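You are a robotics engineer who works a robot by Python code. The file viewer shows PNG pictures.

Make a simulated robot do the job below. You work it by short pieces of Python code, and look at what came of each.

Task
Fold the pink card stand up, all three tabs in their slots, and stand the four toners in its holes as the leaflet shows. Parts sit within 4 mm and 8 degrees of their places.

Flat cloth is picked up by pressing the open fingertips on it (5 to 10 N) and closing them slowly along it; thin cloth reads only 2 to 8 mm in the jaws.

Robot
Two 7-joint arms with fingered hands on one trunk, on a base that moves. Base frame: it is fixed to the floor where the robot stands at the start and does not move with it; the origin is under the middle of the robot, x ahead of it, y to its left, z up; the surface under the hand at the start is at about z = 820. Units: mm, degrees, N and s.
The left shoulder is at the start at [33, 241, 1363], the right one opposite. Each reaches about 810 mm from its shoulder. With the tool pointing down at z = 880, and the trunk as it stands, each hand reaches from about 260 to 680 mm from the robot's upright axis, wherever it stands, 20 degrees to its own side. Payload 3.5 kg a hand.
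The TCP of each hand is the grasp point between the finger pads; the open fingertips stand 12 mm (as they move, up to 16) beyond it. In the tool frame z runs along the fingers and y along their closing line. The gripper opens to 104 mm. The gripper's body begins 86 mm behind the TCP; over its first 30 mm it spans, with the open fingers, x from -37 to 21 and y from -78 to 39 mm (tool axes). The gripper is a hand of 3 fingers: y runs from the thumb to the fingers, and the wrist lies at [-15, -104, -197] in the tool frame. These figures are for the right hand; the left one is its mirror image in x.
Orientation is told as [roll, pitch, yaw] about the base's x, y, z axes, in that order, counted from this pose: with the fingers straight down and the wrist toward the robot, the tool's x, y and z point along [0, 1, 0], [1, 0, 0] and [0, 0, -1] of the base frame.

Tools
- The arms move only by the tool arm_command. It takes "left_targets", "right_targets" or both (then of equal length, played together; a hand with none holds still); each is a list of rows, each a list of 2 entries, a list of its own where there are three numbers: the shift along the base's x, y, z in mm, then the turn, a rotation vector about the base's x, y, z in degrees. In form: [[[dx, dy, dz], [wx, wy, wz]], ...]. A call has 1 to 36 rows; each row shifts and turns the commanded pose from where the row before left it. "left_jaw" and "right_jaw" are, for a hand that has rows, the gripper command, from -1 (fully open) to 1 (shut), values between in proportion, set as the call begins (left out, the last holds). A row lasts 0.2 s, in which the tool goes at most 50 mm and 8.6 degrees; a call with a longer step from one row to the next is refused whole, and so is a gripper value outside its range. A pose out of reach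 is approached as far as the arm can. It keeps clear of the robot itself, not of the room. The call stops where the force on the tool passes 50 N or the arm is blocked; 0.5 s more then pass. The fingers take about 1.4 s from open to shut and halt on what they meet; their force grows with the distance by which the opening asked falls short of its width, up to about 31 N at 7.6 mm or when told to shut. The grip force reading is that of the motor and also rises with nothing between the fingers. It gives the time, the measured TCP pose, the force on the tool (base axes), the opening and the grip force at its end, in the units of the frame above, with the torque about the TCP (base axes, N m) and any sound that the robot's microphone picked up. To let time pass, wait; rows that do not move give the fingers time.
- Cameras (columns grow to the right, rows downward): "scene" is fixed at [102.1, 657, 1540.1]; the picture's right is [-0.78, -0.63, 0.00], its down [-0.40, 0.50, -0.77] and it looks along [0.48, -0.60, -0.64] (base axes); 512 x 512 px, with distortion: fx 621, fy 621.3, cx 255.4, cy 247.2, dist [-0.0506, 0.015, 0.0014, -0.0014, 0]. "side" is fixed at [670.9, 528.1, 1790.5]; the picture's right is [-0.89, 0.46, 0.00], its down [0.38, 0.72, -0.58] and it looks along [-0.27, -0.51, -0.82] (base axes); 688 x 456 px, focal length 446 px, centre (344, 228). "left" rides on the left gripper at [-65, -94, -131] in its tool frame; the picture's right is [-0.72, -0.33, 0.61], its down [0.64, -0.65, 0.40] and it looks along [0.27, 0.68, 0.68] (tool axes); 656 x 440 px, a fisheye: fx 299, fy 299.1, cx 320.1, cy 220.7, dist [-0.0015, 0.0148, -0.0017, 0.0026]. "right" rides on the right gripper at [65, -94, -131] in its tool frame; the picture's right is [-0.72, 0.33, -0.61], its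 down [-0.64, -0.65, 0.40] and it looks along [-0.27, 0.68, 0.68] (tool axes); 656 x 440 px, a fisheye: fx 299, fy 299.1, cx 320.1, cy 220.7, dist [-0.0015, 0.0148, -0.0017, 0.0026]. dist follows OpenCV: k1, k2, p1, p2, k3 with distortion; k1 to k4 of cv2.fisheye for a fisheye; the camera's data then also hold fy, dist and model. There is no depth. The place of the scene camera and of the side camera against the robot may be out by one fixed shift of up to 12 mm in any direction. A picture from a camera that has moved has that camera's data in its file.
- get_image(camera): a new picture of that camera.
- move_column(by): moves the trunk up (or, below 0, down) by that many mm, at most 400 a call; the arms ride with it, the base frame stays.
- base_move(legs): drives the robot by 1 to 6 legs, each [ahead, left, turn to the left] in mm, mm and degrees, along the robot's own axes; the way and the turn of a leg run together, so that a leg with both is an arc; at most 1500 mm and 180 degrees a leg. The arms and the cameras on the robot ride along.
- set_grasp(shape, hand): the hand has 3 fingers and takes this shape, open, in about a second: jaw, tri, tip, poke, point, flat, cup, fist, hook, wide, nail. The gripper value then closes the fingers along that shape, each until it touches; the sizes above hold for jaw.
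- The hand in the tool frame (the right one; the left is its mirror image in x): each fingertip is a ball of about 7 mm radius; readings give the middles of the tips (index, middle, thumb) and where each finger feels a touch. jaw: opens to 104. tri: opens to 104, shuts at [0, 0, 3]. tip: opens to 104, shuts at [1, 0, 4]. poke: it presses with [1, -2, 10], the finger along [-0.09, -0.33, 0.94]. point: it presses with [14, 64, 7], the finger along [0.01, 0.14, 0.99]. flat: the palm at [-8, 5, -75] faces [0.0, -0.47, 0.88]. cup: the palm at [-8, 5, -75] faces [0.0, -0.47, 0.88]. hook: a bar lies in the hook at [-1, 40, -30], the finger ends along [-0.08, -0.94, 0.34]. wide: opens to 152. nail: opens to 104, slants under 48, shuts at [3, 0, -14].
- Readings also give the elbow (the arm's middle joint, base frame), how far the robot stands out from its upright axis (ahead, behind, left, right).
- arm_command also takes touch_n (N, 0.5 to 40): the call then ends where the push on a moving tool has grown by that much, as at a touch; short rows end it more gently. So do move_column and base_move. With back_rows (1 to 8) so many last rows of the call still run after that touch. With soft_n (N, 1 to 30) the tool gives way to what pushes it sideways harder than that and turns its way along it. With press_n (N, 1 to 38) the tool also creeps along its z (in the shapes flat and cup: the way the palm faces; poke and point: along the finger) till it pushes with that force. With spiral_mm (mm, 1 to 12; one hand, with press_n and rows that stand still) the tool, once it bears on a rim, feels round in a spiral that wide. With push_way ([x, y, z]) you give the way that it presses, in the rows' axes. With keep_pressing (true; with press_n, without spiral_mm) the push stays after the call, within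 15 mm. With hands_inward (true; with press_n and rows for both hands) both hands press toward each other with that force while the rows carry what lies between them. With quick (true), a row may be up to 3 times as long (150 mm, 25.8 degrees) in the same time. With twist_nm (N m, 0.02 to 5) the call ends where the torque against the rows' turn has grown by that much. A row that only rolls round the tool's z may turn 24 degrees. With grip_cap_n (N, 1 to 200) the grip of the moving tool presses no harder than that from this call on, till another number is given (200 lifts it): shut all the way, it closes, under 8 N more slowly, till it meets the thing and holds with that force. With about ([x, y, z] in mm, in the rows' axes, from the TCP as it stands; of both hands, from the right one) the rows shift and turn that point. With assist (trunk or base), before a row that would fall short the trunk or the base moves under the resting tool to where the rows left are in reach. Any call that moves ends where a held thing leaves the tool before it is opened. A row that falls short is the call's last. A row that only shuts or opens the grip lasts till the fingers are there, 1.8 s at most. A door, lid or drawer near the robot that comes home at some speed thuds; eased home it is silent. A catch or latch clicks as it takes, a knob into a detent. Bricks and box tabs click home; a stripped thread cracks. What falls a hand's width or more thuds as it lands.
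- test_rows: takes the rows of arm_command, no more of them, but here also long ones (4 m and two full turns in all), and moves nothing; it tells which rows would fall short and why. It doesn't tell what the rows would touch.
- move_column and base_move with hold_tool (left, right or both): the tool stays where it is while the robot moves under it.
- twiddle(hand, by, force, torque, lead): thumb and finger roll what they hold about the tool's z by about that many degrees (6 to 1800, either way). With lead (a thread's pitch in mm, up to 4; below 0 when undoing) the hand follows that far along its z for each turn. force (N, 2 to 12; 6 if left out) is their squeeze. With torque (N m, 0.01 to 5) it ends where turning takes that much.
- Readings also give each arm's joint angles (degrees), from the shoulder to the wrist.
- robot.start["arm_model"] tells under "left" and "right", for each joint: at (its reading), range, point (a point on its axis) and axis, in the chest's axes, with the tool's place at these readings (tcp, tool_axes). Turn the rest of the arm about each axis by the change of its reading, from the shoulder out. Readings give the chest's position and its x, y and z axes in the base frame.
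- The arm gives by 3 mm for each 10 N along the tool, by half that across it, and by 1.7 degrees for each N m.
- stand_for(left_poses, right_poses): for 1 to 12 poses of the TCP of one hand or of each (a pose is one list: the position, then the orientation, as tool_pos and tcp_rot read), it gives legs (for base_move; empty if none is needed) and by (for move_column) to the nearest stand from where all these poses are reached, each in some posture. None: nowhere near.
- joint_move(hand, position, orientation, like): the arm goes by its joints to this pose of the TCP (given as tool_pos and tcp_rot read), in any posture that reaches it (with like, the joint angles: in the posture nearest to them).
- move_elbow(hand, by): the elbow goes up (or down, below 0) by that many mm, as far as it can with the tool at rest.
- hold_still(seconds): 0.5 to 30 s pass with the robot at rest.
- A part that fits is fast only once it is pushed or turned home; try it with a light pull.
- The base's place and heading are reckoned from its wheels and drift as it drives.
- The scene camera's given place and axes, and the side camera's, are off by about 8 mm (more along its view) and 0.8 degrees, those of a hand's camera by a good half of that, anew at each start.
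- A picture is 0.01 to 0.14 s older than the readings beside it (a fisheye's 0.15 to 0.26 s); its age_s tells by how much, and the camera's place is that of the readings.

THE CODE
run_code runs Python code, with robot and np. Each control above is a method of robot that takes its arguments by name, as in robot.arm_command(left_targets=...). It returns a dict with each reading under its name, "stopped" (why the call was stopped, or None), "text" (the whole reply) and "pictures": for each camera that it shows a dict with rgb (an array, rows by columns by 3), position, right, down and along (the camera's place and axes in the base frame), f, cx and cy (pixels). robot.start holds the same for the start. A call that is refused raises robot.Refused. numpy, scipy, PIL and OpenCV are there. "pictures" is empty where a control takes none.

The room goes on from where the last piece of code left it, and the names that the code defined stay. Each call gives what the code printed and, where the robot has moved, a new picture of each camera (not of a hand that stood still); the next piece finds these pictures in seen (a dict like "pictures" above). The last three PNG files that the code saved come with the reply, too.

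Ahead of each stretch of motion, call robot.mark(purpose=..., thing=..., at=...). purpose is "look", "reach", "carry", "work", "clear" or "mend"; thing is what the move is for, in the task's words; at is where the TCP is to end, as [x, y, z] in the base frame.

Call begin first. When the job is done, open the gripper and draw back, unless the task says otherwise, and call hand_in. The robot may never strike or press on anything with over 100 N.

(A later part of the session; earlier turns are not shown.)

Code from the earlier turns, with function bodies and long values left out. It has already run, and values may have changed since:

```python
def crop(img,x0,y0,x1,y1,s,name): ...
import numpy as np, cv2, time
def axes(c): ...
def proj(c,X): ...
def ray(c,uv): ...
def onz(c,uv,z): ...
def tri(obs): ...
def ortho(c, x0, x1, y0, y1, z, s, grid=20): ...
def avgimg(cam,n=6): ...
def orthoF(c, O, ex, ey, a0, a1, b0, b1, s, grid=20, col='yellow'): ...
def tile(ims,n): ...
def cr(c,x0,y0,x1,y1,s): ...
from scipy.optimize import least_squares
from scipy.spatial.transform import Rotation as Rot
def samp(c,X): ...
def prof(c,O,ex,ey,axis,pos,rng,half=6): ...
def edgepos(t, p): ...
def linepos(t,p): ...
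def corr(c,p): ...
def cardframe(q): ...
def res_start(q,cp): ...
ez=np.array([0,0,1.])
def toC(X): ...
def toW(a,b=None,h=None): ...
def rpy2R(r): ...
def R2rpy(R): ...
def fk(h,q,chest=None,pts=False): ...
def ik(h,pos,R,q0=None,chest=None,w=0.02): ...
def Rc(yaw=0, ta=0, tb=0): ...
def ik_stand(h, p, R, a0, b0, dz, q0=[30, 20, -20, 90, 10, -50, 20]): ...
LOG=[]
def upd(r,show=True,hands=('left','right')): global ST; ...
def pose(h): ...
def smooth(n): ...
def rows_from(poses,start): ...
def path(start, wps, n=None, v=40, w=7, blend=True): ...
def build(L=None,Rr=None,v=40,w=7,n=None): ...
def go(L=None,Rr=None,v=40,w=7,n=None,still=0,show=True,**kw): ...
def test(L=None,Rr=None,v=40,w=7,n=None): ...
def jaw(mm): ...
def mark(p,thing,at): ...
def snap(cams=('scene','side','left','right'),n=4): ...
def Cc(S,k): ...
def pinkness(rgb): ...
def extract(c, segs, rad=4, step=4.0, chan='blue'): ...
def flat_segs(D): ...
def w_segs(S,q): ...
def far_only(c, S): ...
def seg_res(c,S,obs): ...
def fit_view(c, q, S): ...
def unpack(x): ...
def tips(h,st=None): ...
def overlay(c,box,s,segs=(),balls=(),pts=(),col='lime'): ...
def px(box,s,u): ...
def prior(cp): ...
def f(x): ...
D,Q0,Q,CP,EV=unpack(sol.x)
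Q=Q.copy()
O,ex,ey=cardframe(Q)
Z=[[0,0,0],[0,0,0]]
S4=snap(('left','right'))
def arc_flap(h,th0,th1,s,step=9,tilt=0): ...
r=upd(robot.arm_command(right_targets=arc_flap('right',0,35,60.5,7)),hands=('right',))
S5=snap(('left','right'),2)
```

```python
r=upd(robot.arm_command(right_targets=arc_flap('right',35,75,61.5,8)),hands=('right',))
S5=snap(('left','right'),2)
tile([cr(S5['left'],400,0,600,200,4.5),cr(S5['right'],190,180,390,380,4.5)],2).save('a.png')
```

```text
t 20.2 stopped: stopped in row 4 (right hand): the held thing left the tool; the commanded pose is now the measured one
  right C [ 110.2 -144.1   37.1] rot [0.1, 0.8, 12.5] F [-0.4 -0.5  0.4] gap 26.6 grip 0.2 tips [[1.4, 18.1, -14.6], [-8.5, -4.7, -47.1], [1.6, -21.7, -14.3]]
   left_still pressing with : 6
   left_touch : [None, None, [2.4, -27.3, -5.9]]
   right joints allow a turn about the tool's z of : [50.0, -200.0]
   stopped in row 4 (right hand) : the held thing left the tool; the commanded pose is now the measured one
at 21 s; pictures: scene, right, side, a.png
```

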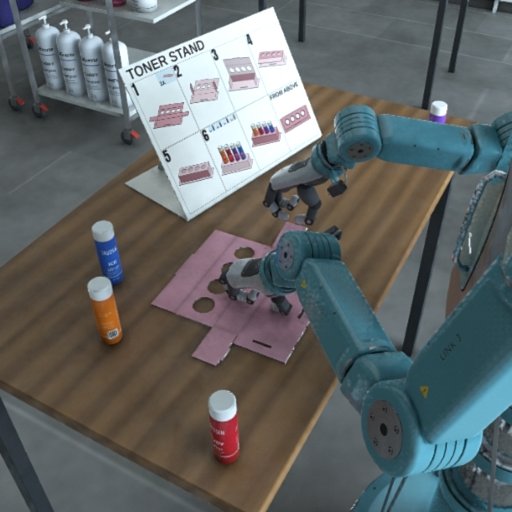

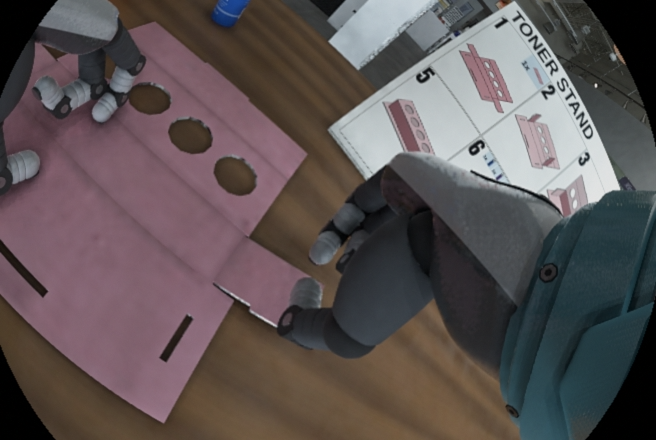

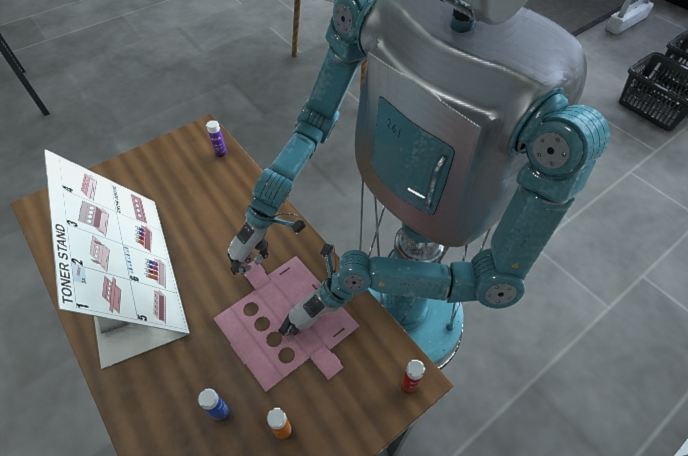

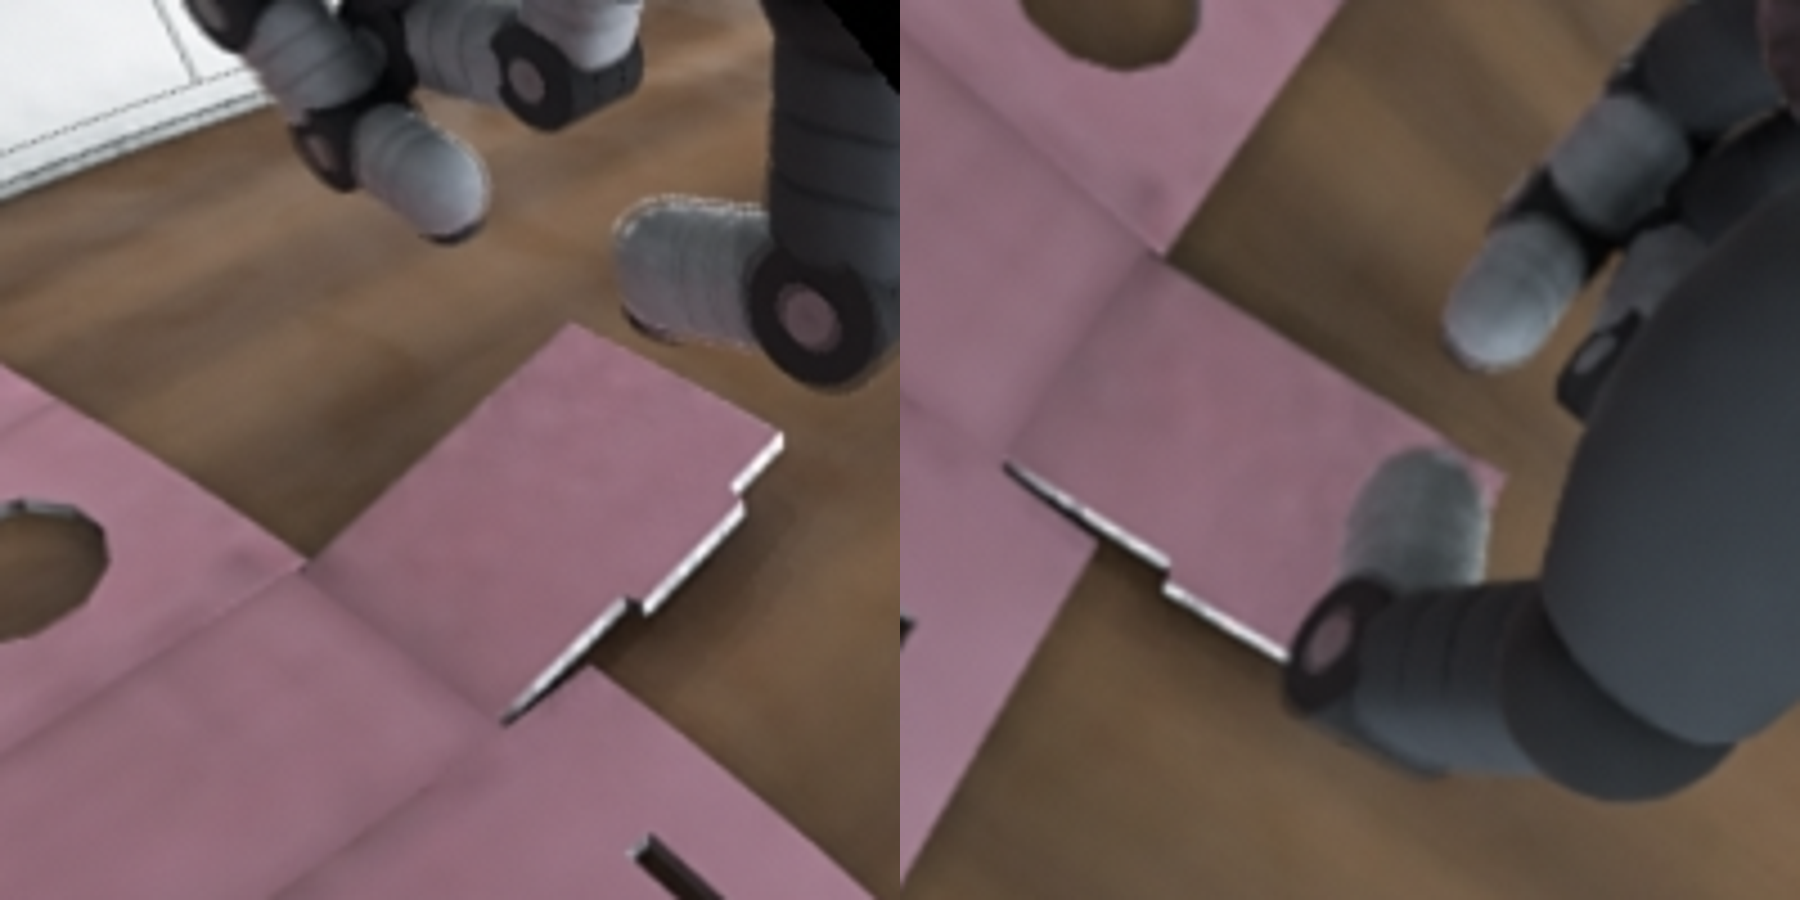

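```python
TH=2.0; HZ=-1.0
def hinge(axis,pt,deg):
    R=Rot.from_rotvec(np.array(axis,float)*np.radians(deg)).as_matrix(); M=np.eye(4); M[:3,:3]=R; M[:3,3]=np.array(pt)-R@np.array(pt); return M
def panels(ang):
    M={'floor':np.eye(4)}
    M['back']=hinge([0,-1,0],[D['cr1'],0,HZ],ang['back'])
    M['top']=M['back']@hinge([0,-1,0],[D['cr2'],0,HZ],ang['top'])
    M['front']=M['top']@hinge([0,-1,0],[D['cr3'],0,HZ],ang['front'])
    M['L']=M['back']@hinge([1,0,0],[0,D['crs'],HZ],ang['L']); M['R']=M['back']@hinge([-1,0,0],[0,-D['crs'],HZ],ang['R'])
    return M
def outline():
    o={}
    o['floor']=[(D['cr1'],D['floor']),(D['front'],D['floor']),(D['front'],-D['floor']),(D['cr1'],-D['floor'])]
    o['back']=[(D['cr1'],D['crs']),(D['cr1'],-D['crs']),(D['cr2'],-D['crs']),(D['cr2'],D['crs'])]
    o['top']=[(D['cr2'],D['top']),(D['cr2'],-D['top']),(D['cr3'],-D['top']),(D['cr3'],D['top'])]
    o['front']=[(D['cr3'],D['top']),(D['cr3'],-D['top']),(D['far'],-D['top']),(D['far'],-29),(D['tab'],-29),(D['tab'],29),(D['far'],29),(D['far'],D['top'])]
    for s,n in((1,'L'),(-1,'R')):
        o[n]=[(88.3,s*D['crs']),(D['flapfar'],s*D['crs']),(D['flapfar'],s*D['end']),(88.3,s*D['end']),(88.3,s*158),(85.3,s*158),(85.3,s*133.5),(88.3,s*133.5)]
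    return o
def cardM(q):
    O_,a,b=cardframe(q); M=np.eye(4); M[:3,:3]=np.array([a,b,ez]).T; M[:3,3]=O_
    if len(q)>4: M[:3,:3]=M[:3,:3]@Rot.from_euler('xy',q[4:6],degrees=True).as_matrix()
    return M
def ppt(ang,panel,p,q=None):
    M=cardM(Q if q is None else q)@panels(ang)[panel]; return np.asarray(p,float)@M[:3,:3].T+M[:3,3]
HOLES=[(167.6,b) for b in(72.3,24.1,-24.1,-72.3)]
def wire(ang,q=None,faces=(0,),which=None,holes=True):
    S=[]
    for n,pl in outline().items():
        if which and n not in which: continue
        for z in faces:
            Pw=ppt(ang,n,[(a,b,z) for a,b in pl],q); S+=[(n,Pw[i],Pw[(i+1)%len(Pw)]) for i in range(len(Pw))]
    if not which or 'floor' in which:
        for a0,a1,b0,b1 in[(D['slotF']-D['sw'],D['slotF']+D['sw'],-31.3,31.3),(31,62.5,D['slot']-D['sw'],D['slot']+D['sw']),(31,62.5,-D['slot']-D['sw'],-D['slot']+D['sw'])]:
            Pw=ppt(ang,'floor',[(a0,b0,0),(a1,b0,0),(a1,b1,0),(a0,b1,0)],q); S+=[('s',Pw[i],Pw[(i+1)%4]) for i in range(4)]
    if holes and(not which or 'top' in which):
        t=np.linspace(0,2*np.pi,13)
        for a,b in HOLES:
            Pw=ppt(ang,'top',np.c_[a+18.2*np.cos(t),b+18.2*np.sin(t),0*t+faces[0]],q); S+=[('h',Pw[i],Pw[i+1]) for i in range(12)]
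    return S
def floor_segs():
    S=[s for s in flat_segs(D) if s[0] in('front','sF0','sF1','floorL','floorR','soL','siL','soR','siR')]
    return S
def fitpts(ang,free,obs,q=None):
    # obs: (cam,panel,point,uv)
    def f(x):
        a=dict(ang); a.update(zip(free,x)); return np.concatenate([proj(c,ppt(a,p,P,q))-uv for c,p,P,uv in obs])
    s=least_squares(f,[ang[k] for k in free]); a=dict(ang); a.update(zip(free,map(float,s.x))); return a,np.round(s.fun,1)
def reg(S,k,segs=None,q=None):
    c=Cc(S,k); obs,p,e=fit_view(c,Q if q is None else q,flat_segs(D) if segs is None else segs); print(k,len(obs),np.round(p,2),round(e,2)); return corr(c,p)
ANG=dict(back=0,top=0,front=0,L=0,R=14)
sg=[s for s in flat_segs(D) if s[0] not in('endR','flapfarR')]
cl,crr=reg(S5,'left',sg),reg(S5,'right',sg)
ANG,e=fitpts(ANG,['R'],[(cl,'R',(D['flapfar'],-D['end'],0),px((400,0),4.5,(571,322))),(cl,'R',(88.3,-D['end'],0),px((400,0),4.5,(780,432))),(crr,'R',(D['flapfar'],-D['end'],0),px((190,180),4.5,(606,474)))]); print(ANG,e)
tile([overlay(cl,(400,40,640,240),4,wire(ANG)),overlay(crr,(130,180,370,380),4,wire(ANG))],2).save('a.png')
```

```text
left 360 [ 0.8   0.22  0.94  0.01 -0.14 -0.07] 0.08
right 344 [-0.1   1.99  0.33 -0.04 -0.04 -0.05] 0.07
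{'back': 0, 'top': 0, 'front': 0, 'L': 0, 'R': 12.503687971153578} [-0.2 -0.4  2.1  0.6  0.4  0. ]
at 21 s; pictures: a.png
```

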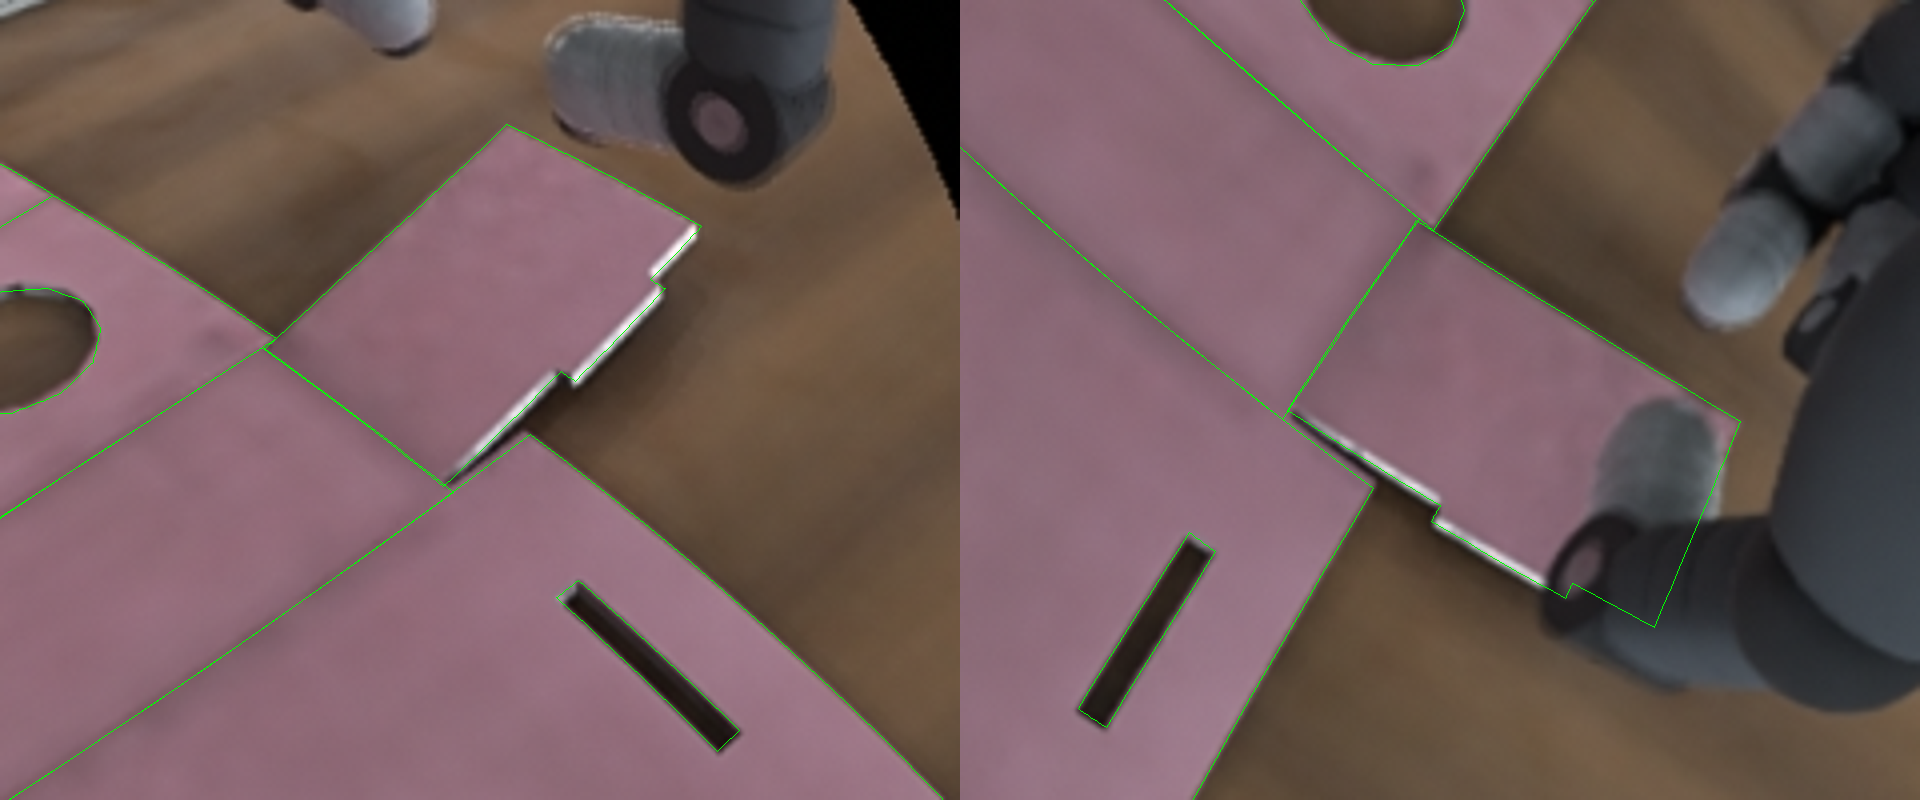

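```python
st4=LOG[-3]; print(st4['time_s'],st4['right_fingertips'])
c4l,c4r=reg(S4,'left',sg),reg(S4,'right',sg)
p4,R4=np.array(st4['right_tool_pos']),rpy2R(st4['right_tcp_rot'])
for n,ul,ur in [('thumbIP',(776,652),(310,803)),('thumb tip',(630,560),(420,640)),('idx tip',(288,392),(597,208)),('midDIP',(428,315),(685,315)),('midPIP',(245,238),(758,115)),('idxDIP',(152,325),(615,65))]:
    X,e=tri([(c4l,px((470,20),6,ul)),(c4r,px((230,205),6,ur))]); print(n,np.round((X-p4)@R4,1),e)
```

```text
17.7 [[1.9, 24.7, -14.1], [-8.7, -3.6, -48.8], [1.5, -27.1, -14.8]]
left 360 [ 0.69 -0.15  1.33  0.07 -0.03  0.1 ] 0.07
right 295 [ 0.91  0.16  0.5  -0.29 -0.17  0.13] 0.07
thumbIP [  6.9 -47.2 -20.2] [array([-0.5, -0.4]), array([-0.4,  0.8])]
thumb tip [  1.5 -26.2 -15.3] [array([0.8, 0.8]), array([ 0.6, -1.2])]
idx tip [  0.9  27.1 -12.1] [array([-0.1, -0.1]), array([-0.1,  0.1])]
midDIP [ -2.4   6.7 -30.3] [array([-0., -0.]), array([-0.,  0.])]
midPIP [ -3.6  36.2 -28.7] [array([0.2, 0.4]), array([ 0.3, -0.4])]
idxDIP [  7.3  43.1 -16.5] [array([1.5, 2. ]), array([ 1.8, -2.4])]
at 21 s; pictures: none, as the robot has not moved
```

```python
def thumb_pose(h,a,b,hh,tilt=0):
    sg=1 if h=='left' else -1
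    R=Rc(0,-sg*tilt); off=np.array([-sg*1.3,-31.5,-14.2]); return (toW(a,b,hh)-R@off,R)
def flap_ball(h,th,s=61,r=9):
    sg=1 if h=='left' else -1; t=np.radians(th)
    return sg*(D['crs']+s*np.cos(t)+r*np.sin(t)),HZ+s*np.sin(t)-r*np.cos(t)
tl=lambda th:15*np.clip((th-20)/70,0,1)
W1=path(pose('right'),[thumb_pose('right',95,-184,34),thumb_pose('right',95,-187,14),thumb_pose('right',95,-183,7.8)],v=16)
W2=[thumb_pose('right',95,-177,7.8),thumb_pose('right',95,-171,8.5)]+[thumb_pose('right',95,*flap_ball('right',t),tl(t)) for t in[21,30,40,50,60,70,80,90,98,105,110,112]]
mark('mend','right side flap: thumb under its end',W1[-1][0])
r=upd(robot.arm_command(right_targets=rows_from(W1,pose('right')),right_jaw=jaw(48),grip_cap_n=200),hands=('right',))
print(np.round(toC(tips('right')),1))
S6=snap(('left','right'),1)
tile([cr(S6['left'],440,20,640,200,4.5),cr(S6['right'],190,180,390,380,4.5)],2).save('a.png')
```

```text
t 22.7 stopped: None
  right C [ 126.2 -182.7   -5.8] rot [-0.2, 0.1, 12.0] F [ 0.3 -0.3  0.1] gap 48.6 grip 0.1 tips [[1.6, 31.4, -14.0], [-8.5, -4.7, -47.1], [1.5, -32.3, -13.6]]
   left_still pressing with : 6
   left_touch : [None, None, [1.8, -27.5, -6.3]]
   right joints allow a turn about the tool's z of : [60.0, -130.0]
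[[ 157.6 -181.2    8.1]
 [ 121.5 -191.    41.3]
 [  93.9 -181.1    7.9]]
at 23 s; pictures: scene, right, side, a.png
```

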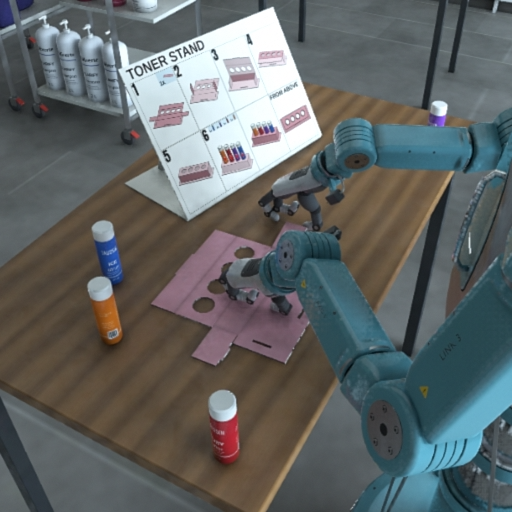

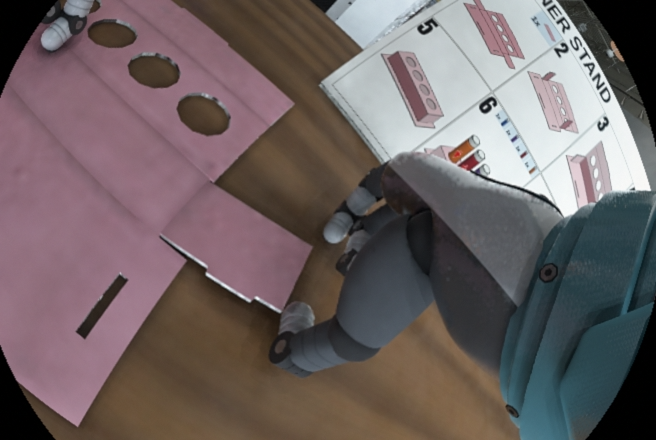

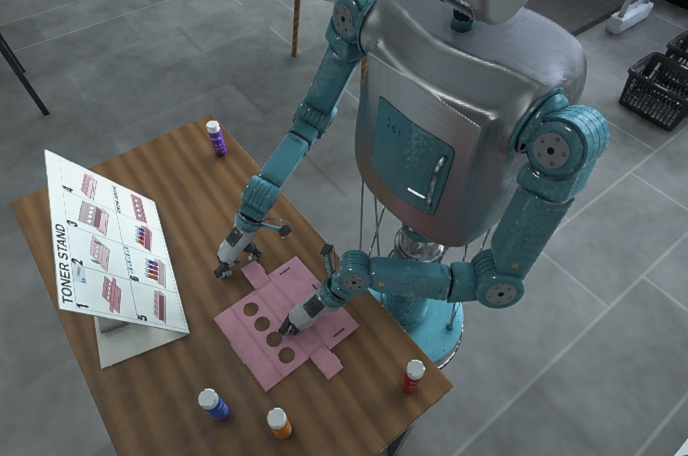

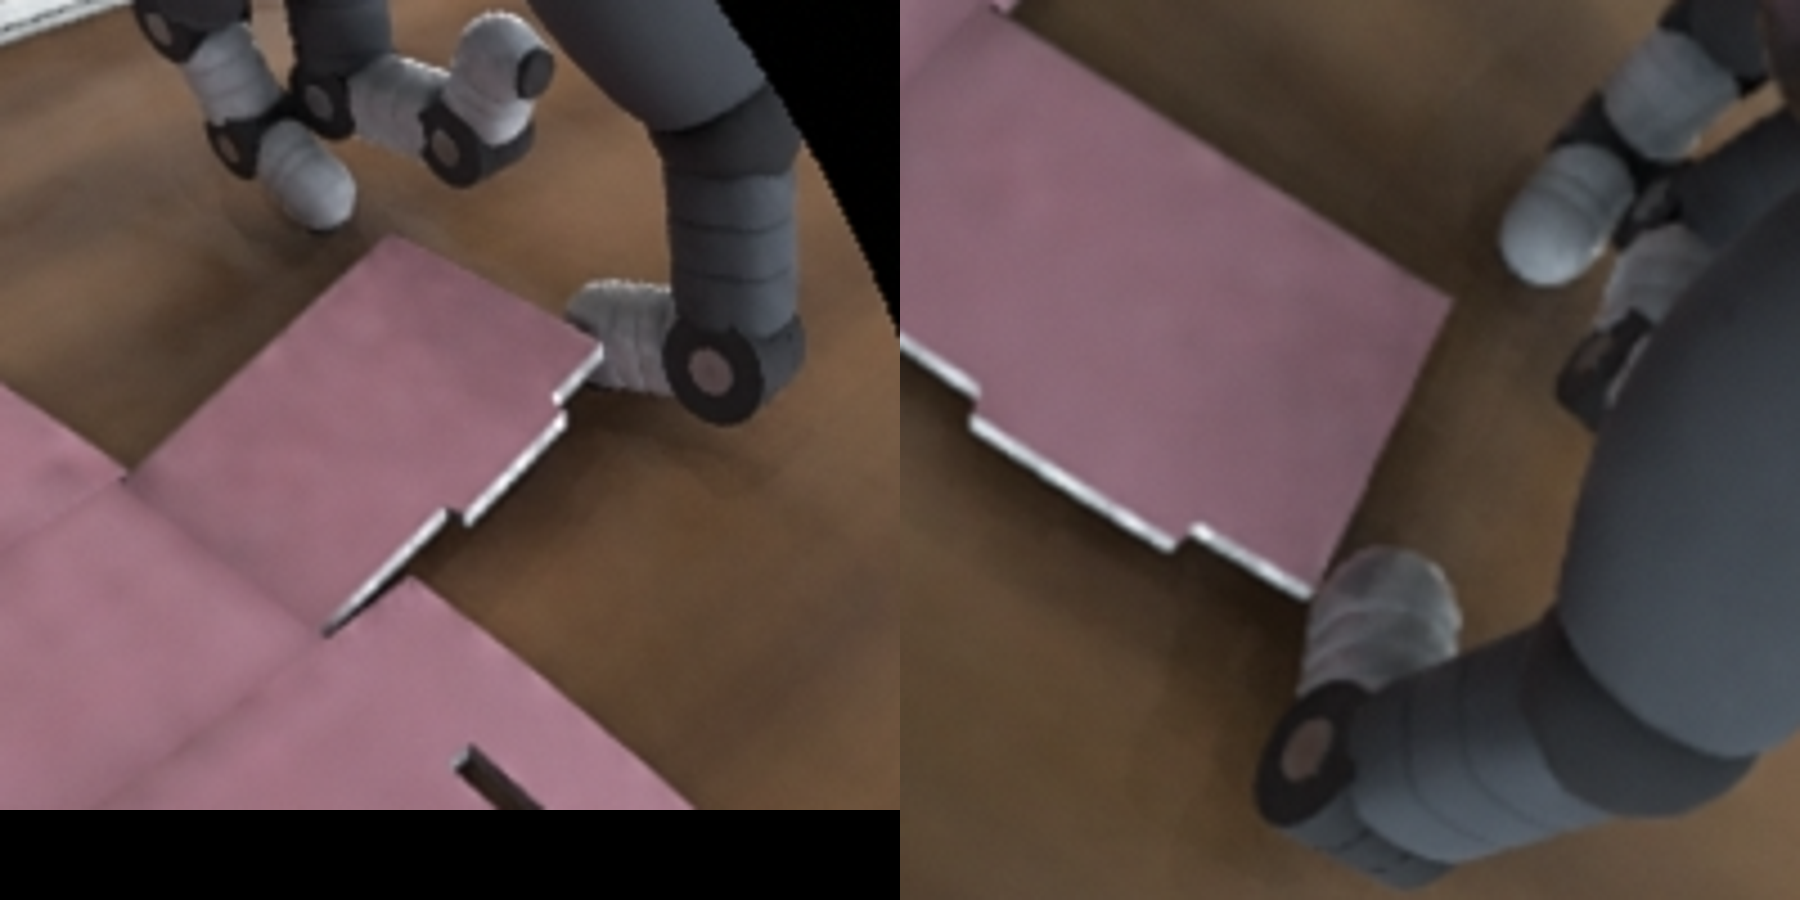

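```python
mark('work','fold the right side flap up',thumb_pose('right',95,*flap_ball('right',112),15)[0])
W2=[thumb_pose('right',90.8,-179.5,6.9),thumb_pose('right',90.8,-176.5,6.9),thumb_pose('right',90.8,-173.5,7.2),thumb_pose('right',91.5,-170,8.5),thumb_pose('right',92.5,*flap_ball('right',22,62))]+[thumb_pose('right',94,*flap_ball('right',t),tl(t)) for t in[30,40,50]]
r=upd(robot.arm_command(right_targets=rows_from(W2,pose('right'))),hands=('right',))
print(np.round(toC(tips('right')),1))
S6=snap(('left','right'),1)
tile([cr(S6['left'],420,0,620,200,4.5),cr(S6['right'],190,180,390,380,4.5)],2).save('a.png')
```

```text
t 24.7 stopped: None
  right C [ 126.3 -152.4   26.3] rot [6.4, -0.1, 12.3] F [-0.4 -0.5 -0.7] gap 48.0 grip 0.0 tips [[1.6, 31.4, -14.0], [-8.5, -4.7, -47.1], [1.5, -32.3, -13.6]]
   left_still pressing with : 6
   left_touch : [None, None, [3.1, -26.9, -5.4]]
   right_touch : [None, None, [6.8, -37.7, -19.9]]
   right joints allow a turn about the tool's z of : [60.0, -140.0]
[[ 157.7 -152.3   40.4]
 [ 121.6 -166.1   72.2]
 [  94.  -152.4   39.9]]
at 25 s; pictures: scene, right, side, a.png
```

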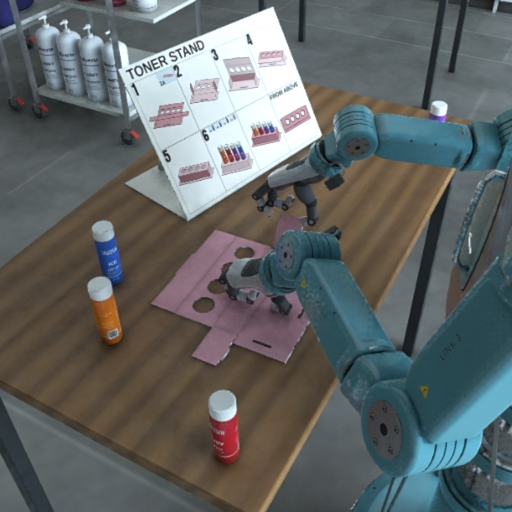

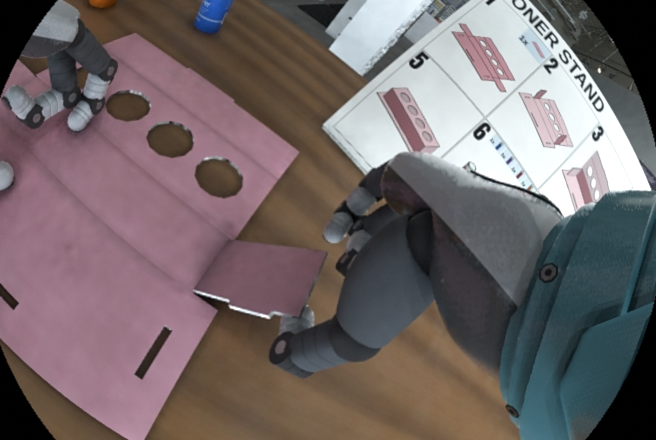

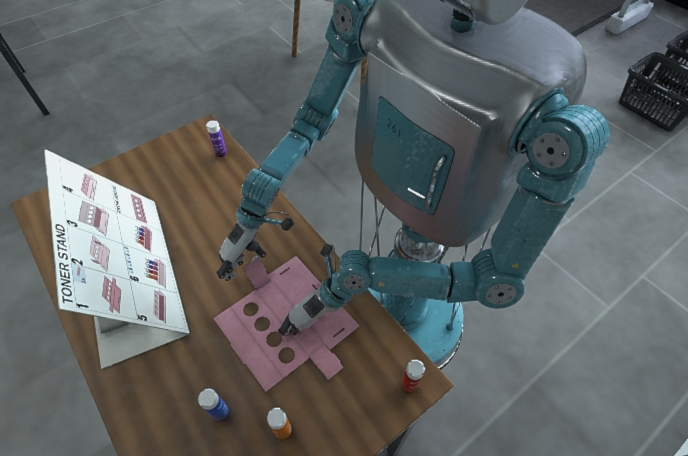

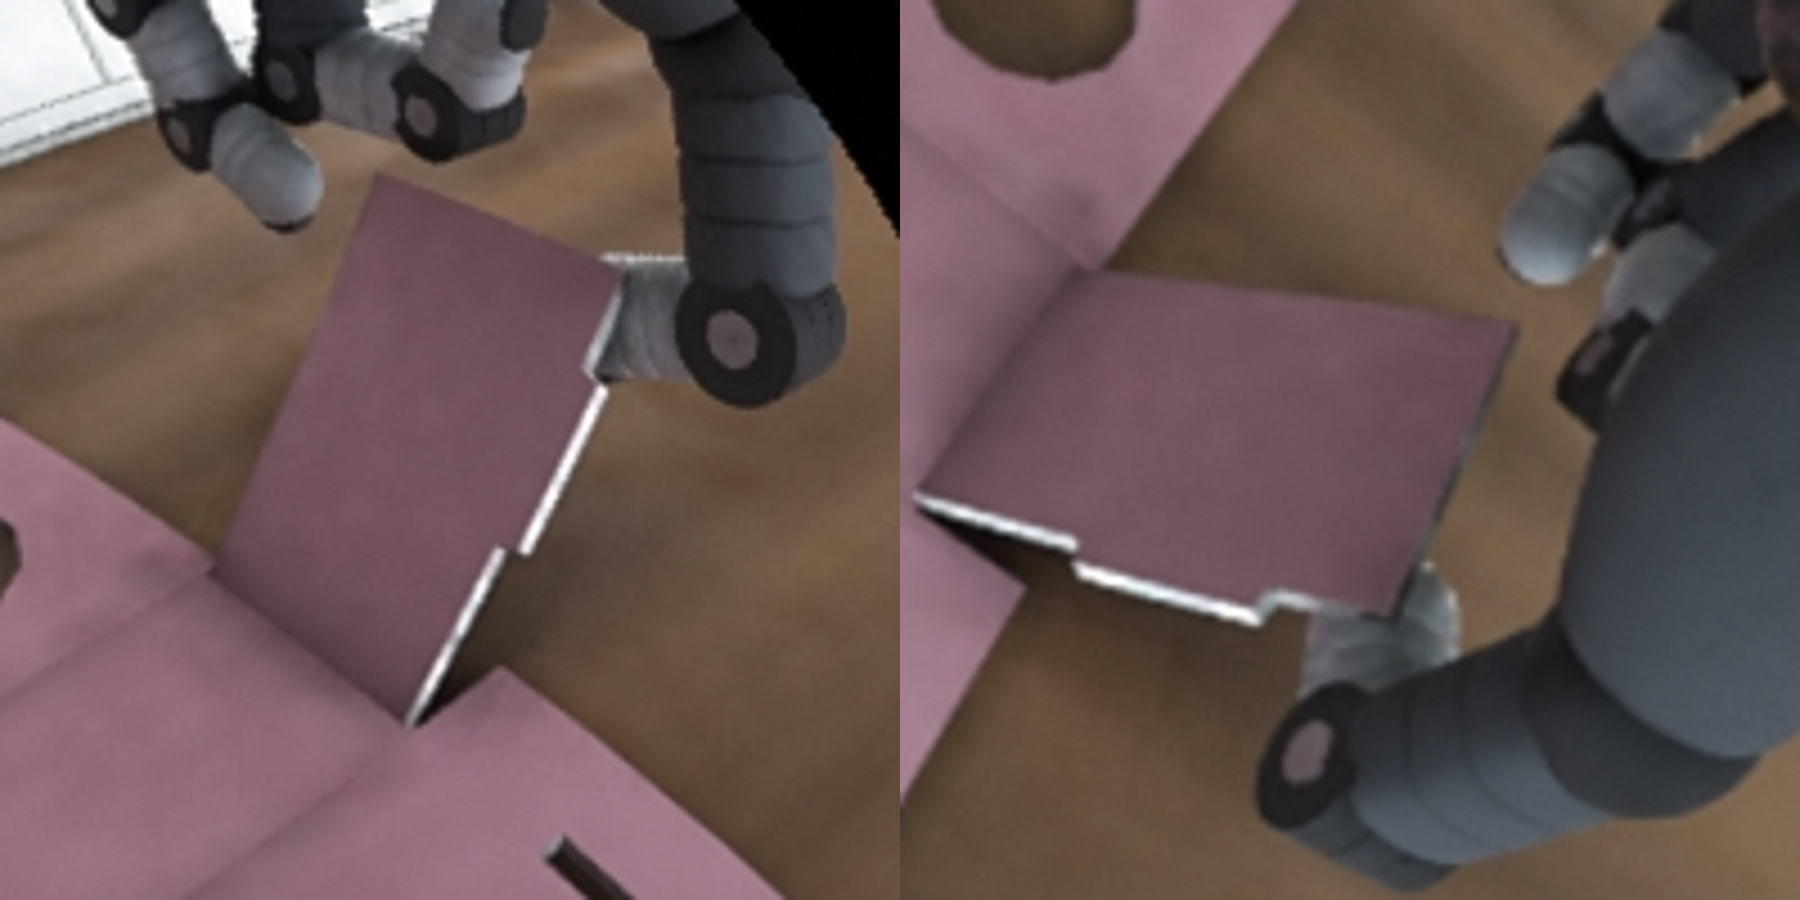

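```python
W2=[thumb_pose('right',95,*flap_ball('right',t),tl(t)) for t in[62,75,88,99,108,113,114]]
r=upd(robot.arm_command(right_targets=rows_from(W2,pose('right'))),hands=('right',)); print(np.round(toC(tips('right')),1))
S7=snap(('left','right'),2)
W2=[thumb_pose('right',95,*flap_ball('right',t),15) for t in[106,95,84,76,74]]
r=upd(robot.arm_command(right_targets=rows_from(W2,pose('right'))),hands=('right',)); print(np.round(toC(tips('right')),1))
S8=snap(('left','right'),2)
tile([cr(S7['left'],400,0,600,200,4.5),cr(S7['right'],190,180,390,380,4.5),cr(S8['left'],400,0,600,200,4.5),cr(S8['right'],190,180,390,380,4.5)],2).save('a.png')
```

```text
t 26.5 stopped: None
  right C [125.9 -84.5  45. ] rot [15.2, -0.1, 12.4] F [-0.6 -0.7 -0.1] gap 48.0 grip 0.0 tips [[1.6, 31.4, -14.0], [-8.5, -4.7, -47.1], [1.5, -32.3, -13.6]]
   left_still pressing with : 6
   left_touch : [None, None, [3.4, -26.8, -6.1]]
   right_touch : [None, None, [7.0, -27.5, -6.8]]
   right joints allow a turn about the tool's z of : [40.0, -140.0]
[[ 157.3  -86.6   59. ]
 [ 121.2 -105.1   88.2]
 [  93.6  -86.8   58.5]]
t 28.1 stopped: None
  right C [ 126.5 -128.9   41.4] rot [15.1, -0.1, 12.0] F [-0.3 -1.   0.6] gap 48.0 grip 0.0 tips [[1.6, 31.4, -14.0], [-8.5, -4.7, -47.1], [1.5, -32.3, -13.6]]
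   left_still pressing with : 6
   left_touch : [None, None, [2.3, -26.9, -6.5]]
   right joints allow a turn about the tool's z of : [60.0, -140.0]
[[ 157.9 -131.1   55.4]
 [ 121.6 -149.3   84.7]
 [  94.2 -130.8   54.9]]
at 28 s; pictures: scene, right, side, a.png
```

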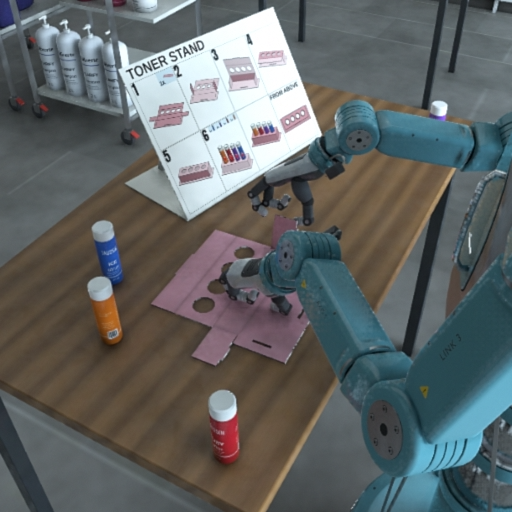

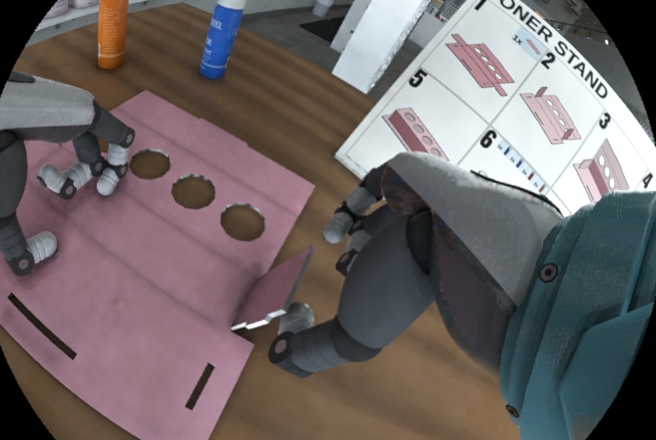

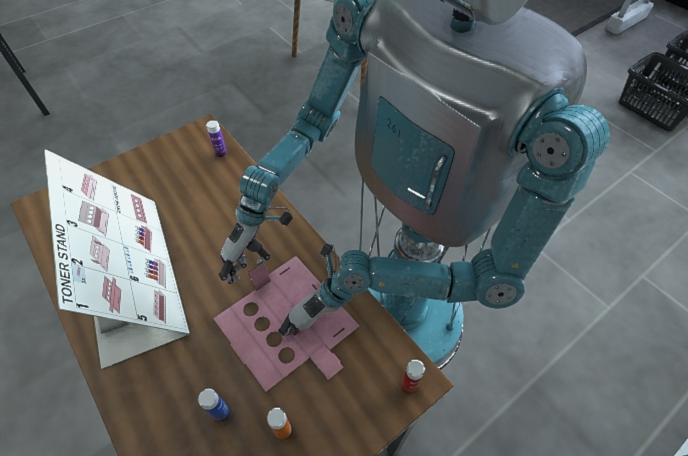

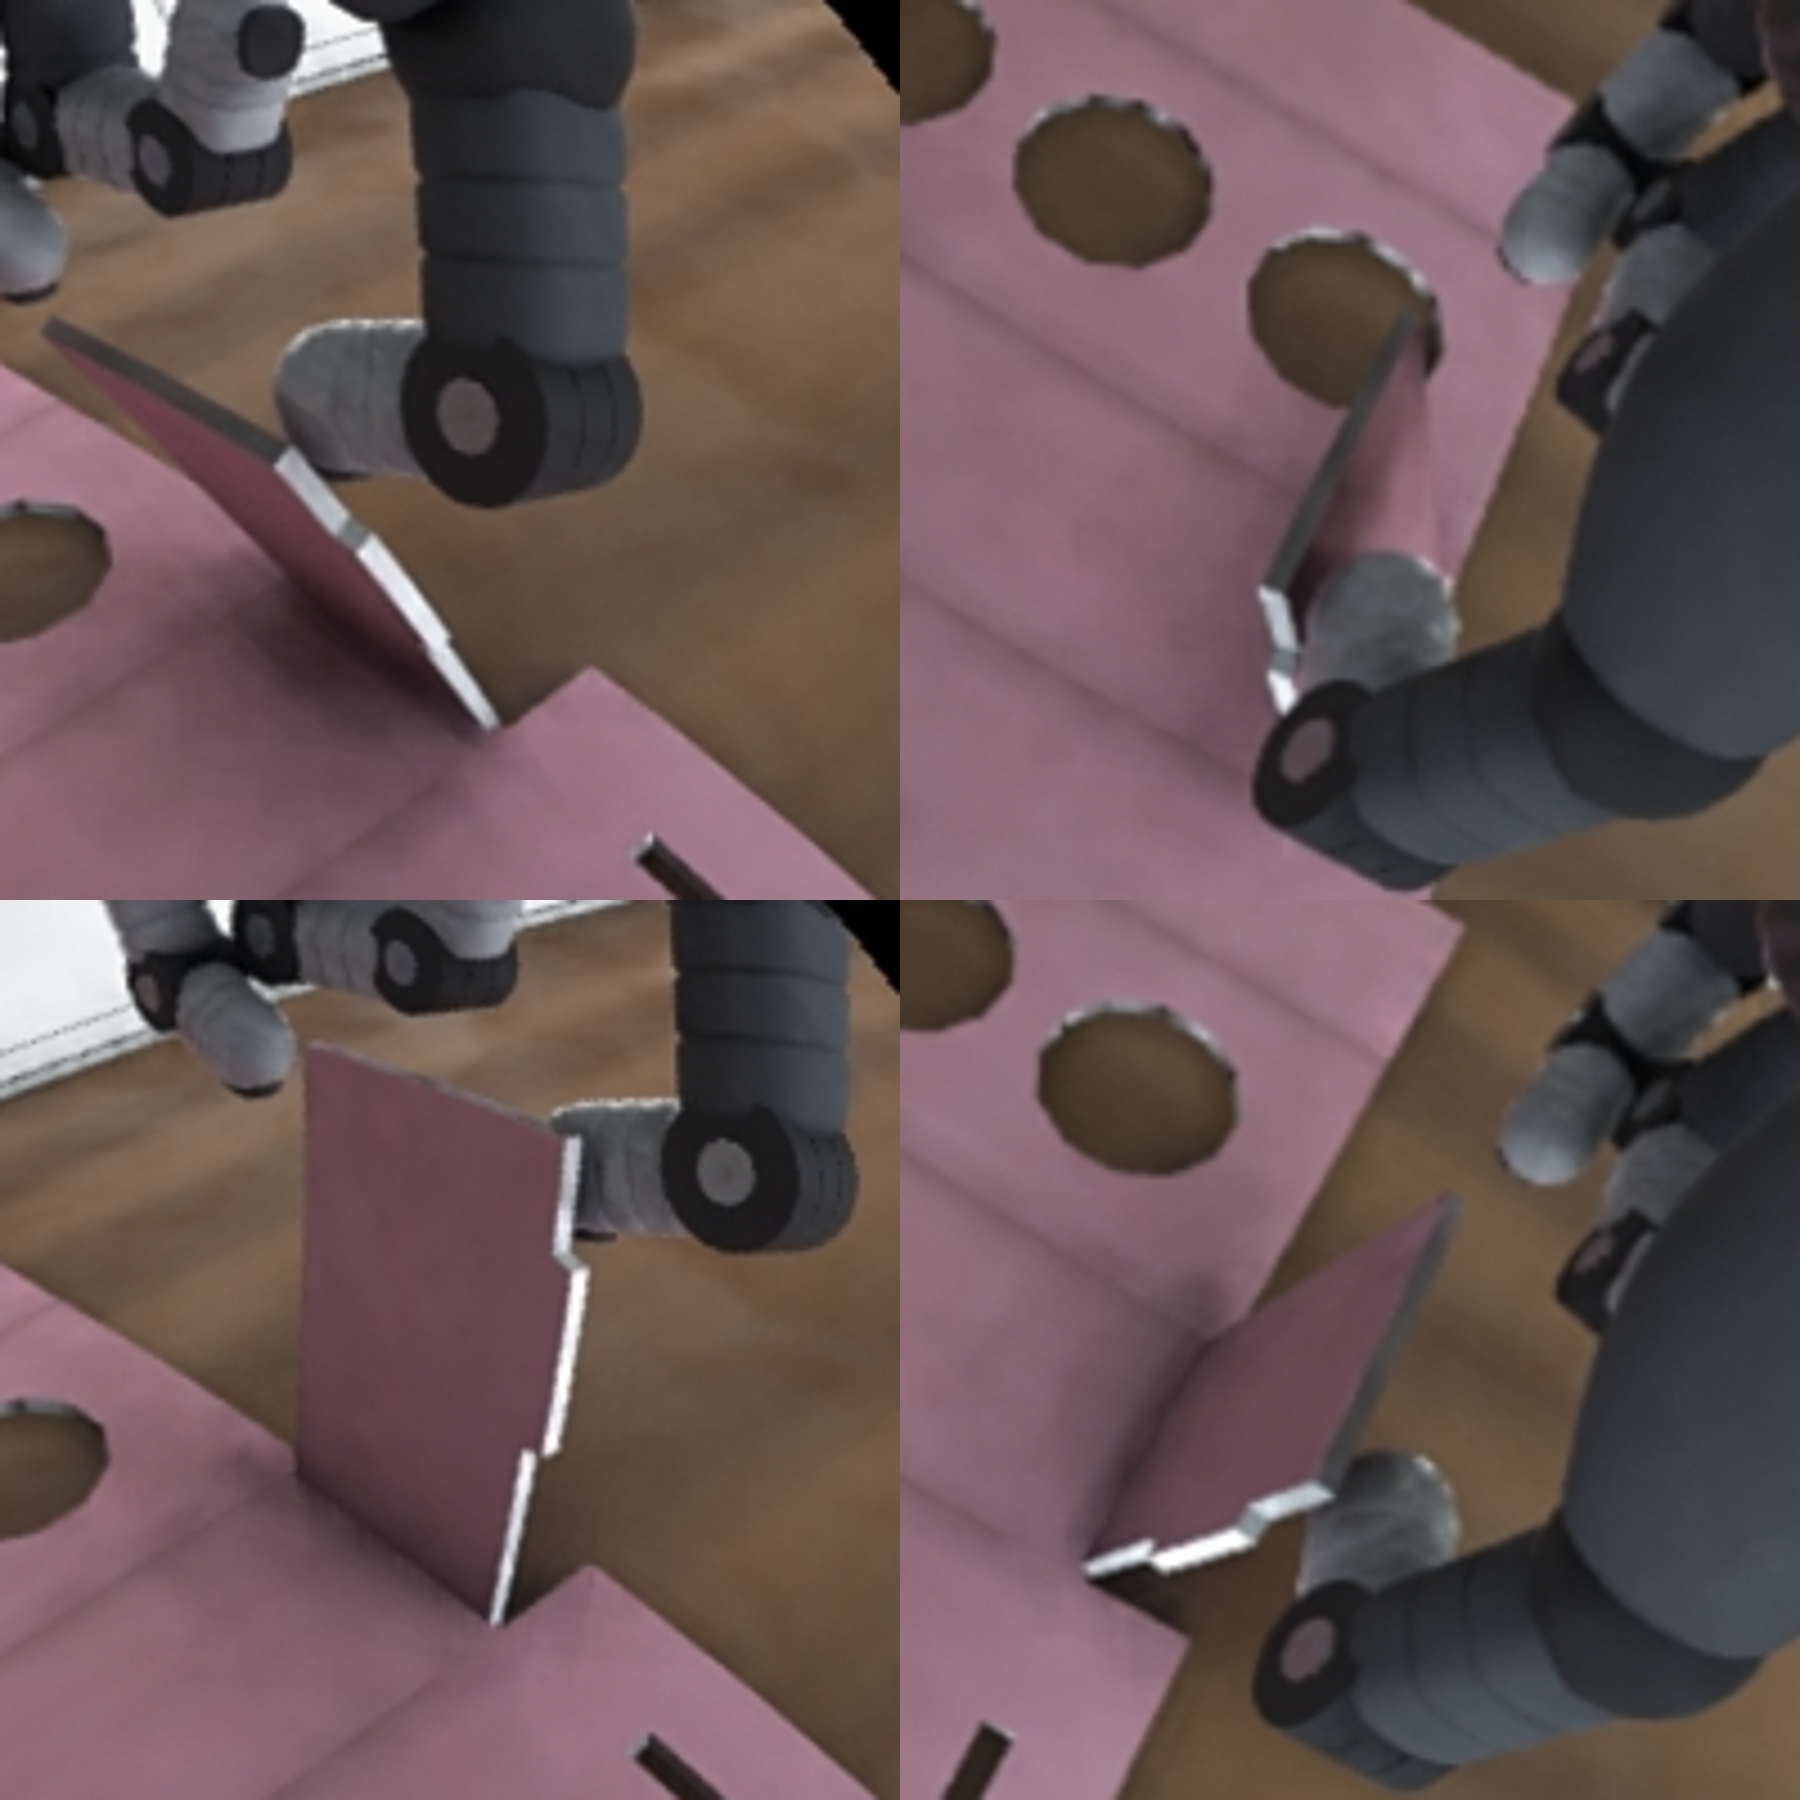

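```python
sg2=[s for s in flat_segs(D) if s[0] not in('endR','flapfarR','crsR')]
out=[];ims=[]
for S,pts in[(S7,dict(lf=(47,327),ln=(281,459),rf=(510,315),rn=(372,589))),(S8,dict(lf=(312,143),ln=(571,237),rf=(551,296),rn=(424,588)))]:
    cl,crr=reg(S,'left',sg2),reg(S,'right',sg2)
    F=(D['flapfar'],-D['end'],-1);N=(88.3,-D['end'],-1)
    obs=[(cl,'R',F,px((400,0),4.5,pts['lf'])),(cl,'R',N,px((400,0),4.5,pts['ln'])),(crr,'R',F,px((190,180),4.5,pts['rf'])),(crr,'R',N,px((190,180),4.5,pts['rn']))]
    a,e=fitpts({**ANG,'R':90},['R'],obs); print(a,e)
    for i in(0,1): print(np.round(toC(tri([(obs[i][0],obs[i][3]),(obs[i+2][0],obs[i+2][3])])[0]),1))
    ims+=[overlay(cl,(400,0,600,200),4.5,wire(a,faces=(0,-2),holes=False)),overlay(crr,(190,180,390,380),4.5,wire(a,faces=(0,-2),holes=False))]
ANG=a; tile(ims,2).save('a.png')
```

```text
left 346 [ 0.23 -1.54  1.1   0.02  0.02 -0.17] 0.07
right 327 [-0.11  1.63 -0.19  0.04 -0.02 -0.14] 0.09
{'back': 0, 'top': 0, 'front': 0, 'L': 0, 'R': 116.11173351777072} [-1.2 -1.1  1.2 -0.3 -0.  -1.6 -1.3  1.2]
[131.5 -75.6  59.3]
[ 89.7 -75.6  59.1]
left 351 [ 0.3  -1.38  0.98  0.01  0.03 -0.15] 0.07
right 336 [-0.98  0.64 -1.3   0.23  0.08 -0.13] 0.09
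{'back': 0, 'top': 0, 'front': 0, 'L': 0, 'R': 76.1434009905704} [-1.1 -1.1  1.7 -0.4  1.3 -1.  -1.6  0.8]
[ 130.8 -121.2   64.9]
[  89.7 -122.1   64.2]
at 28 s; pictures: a.png
```

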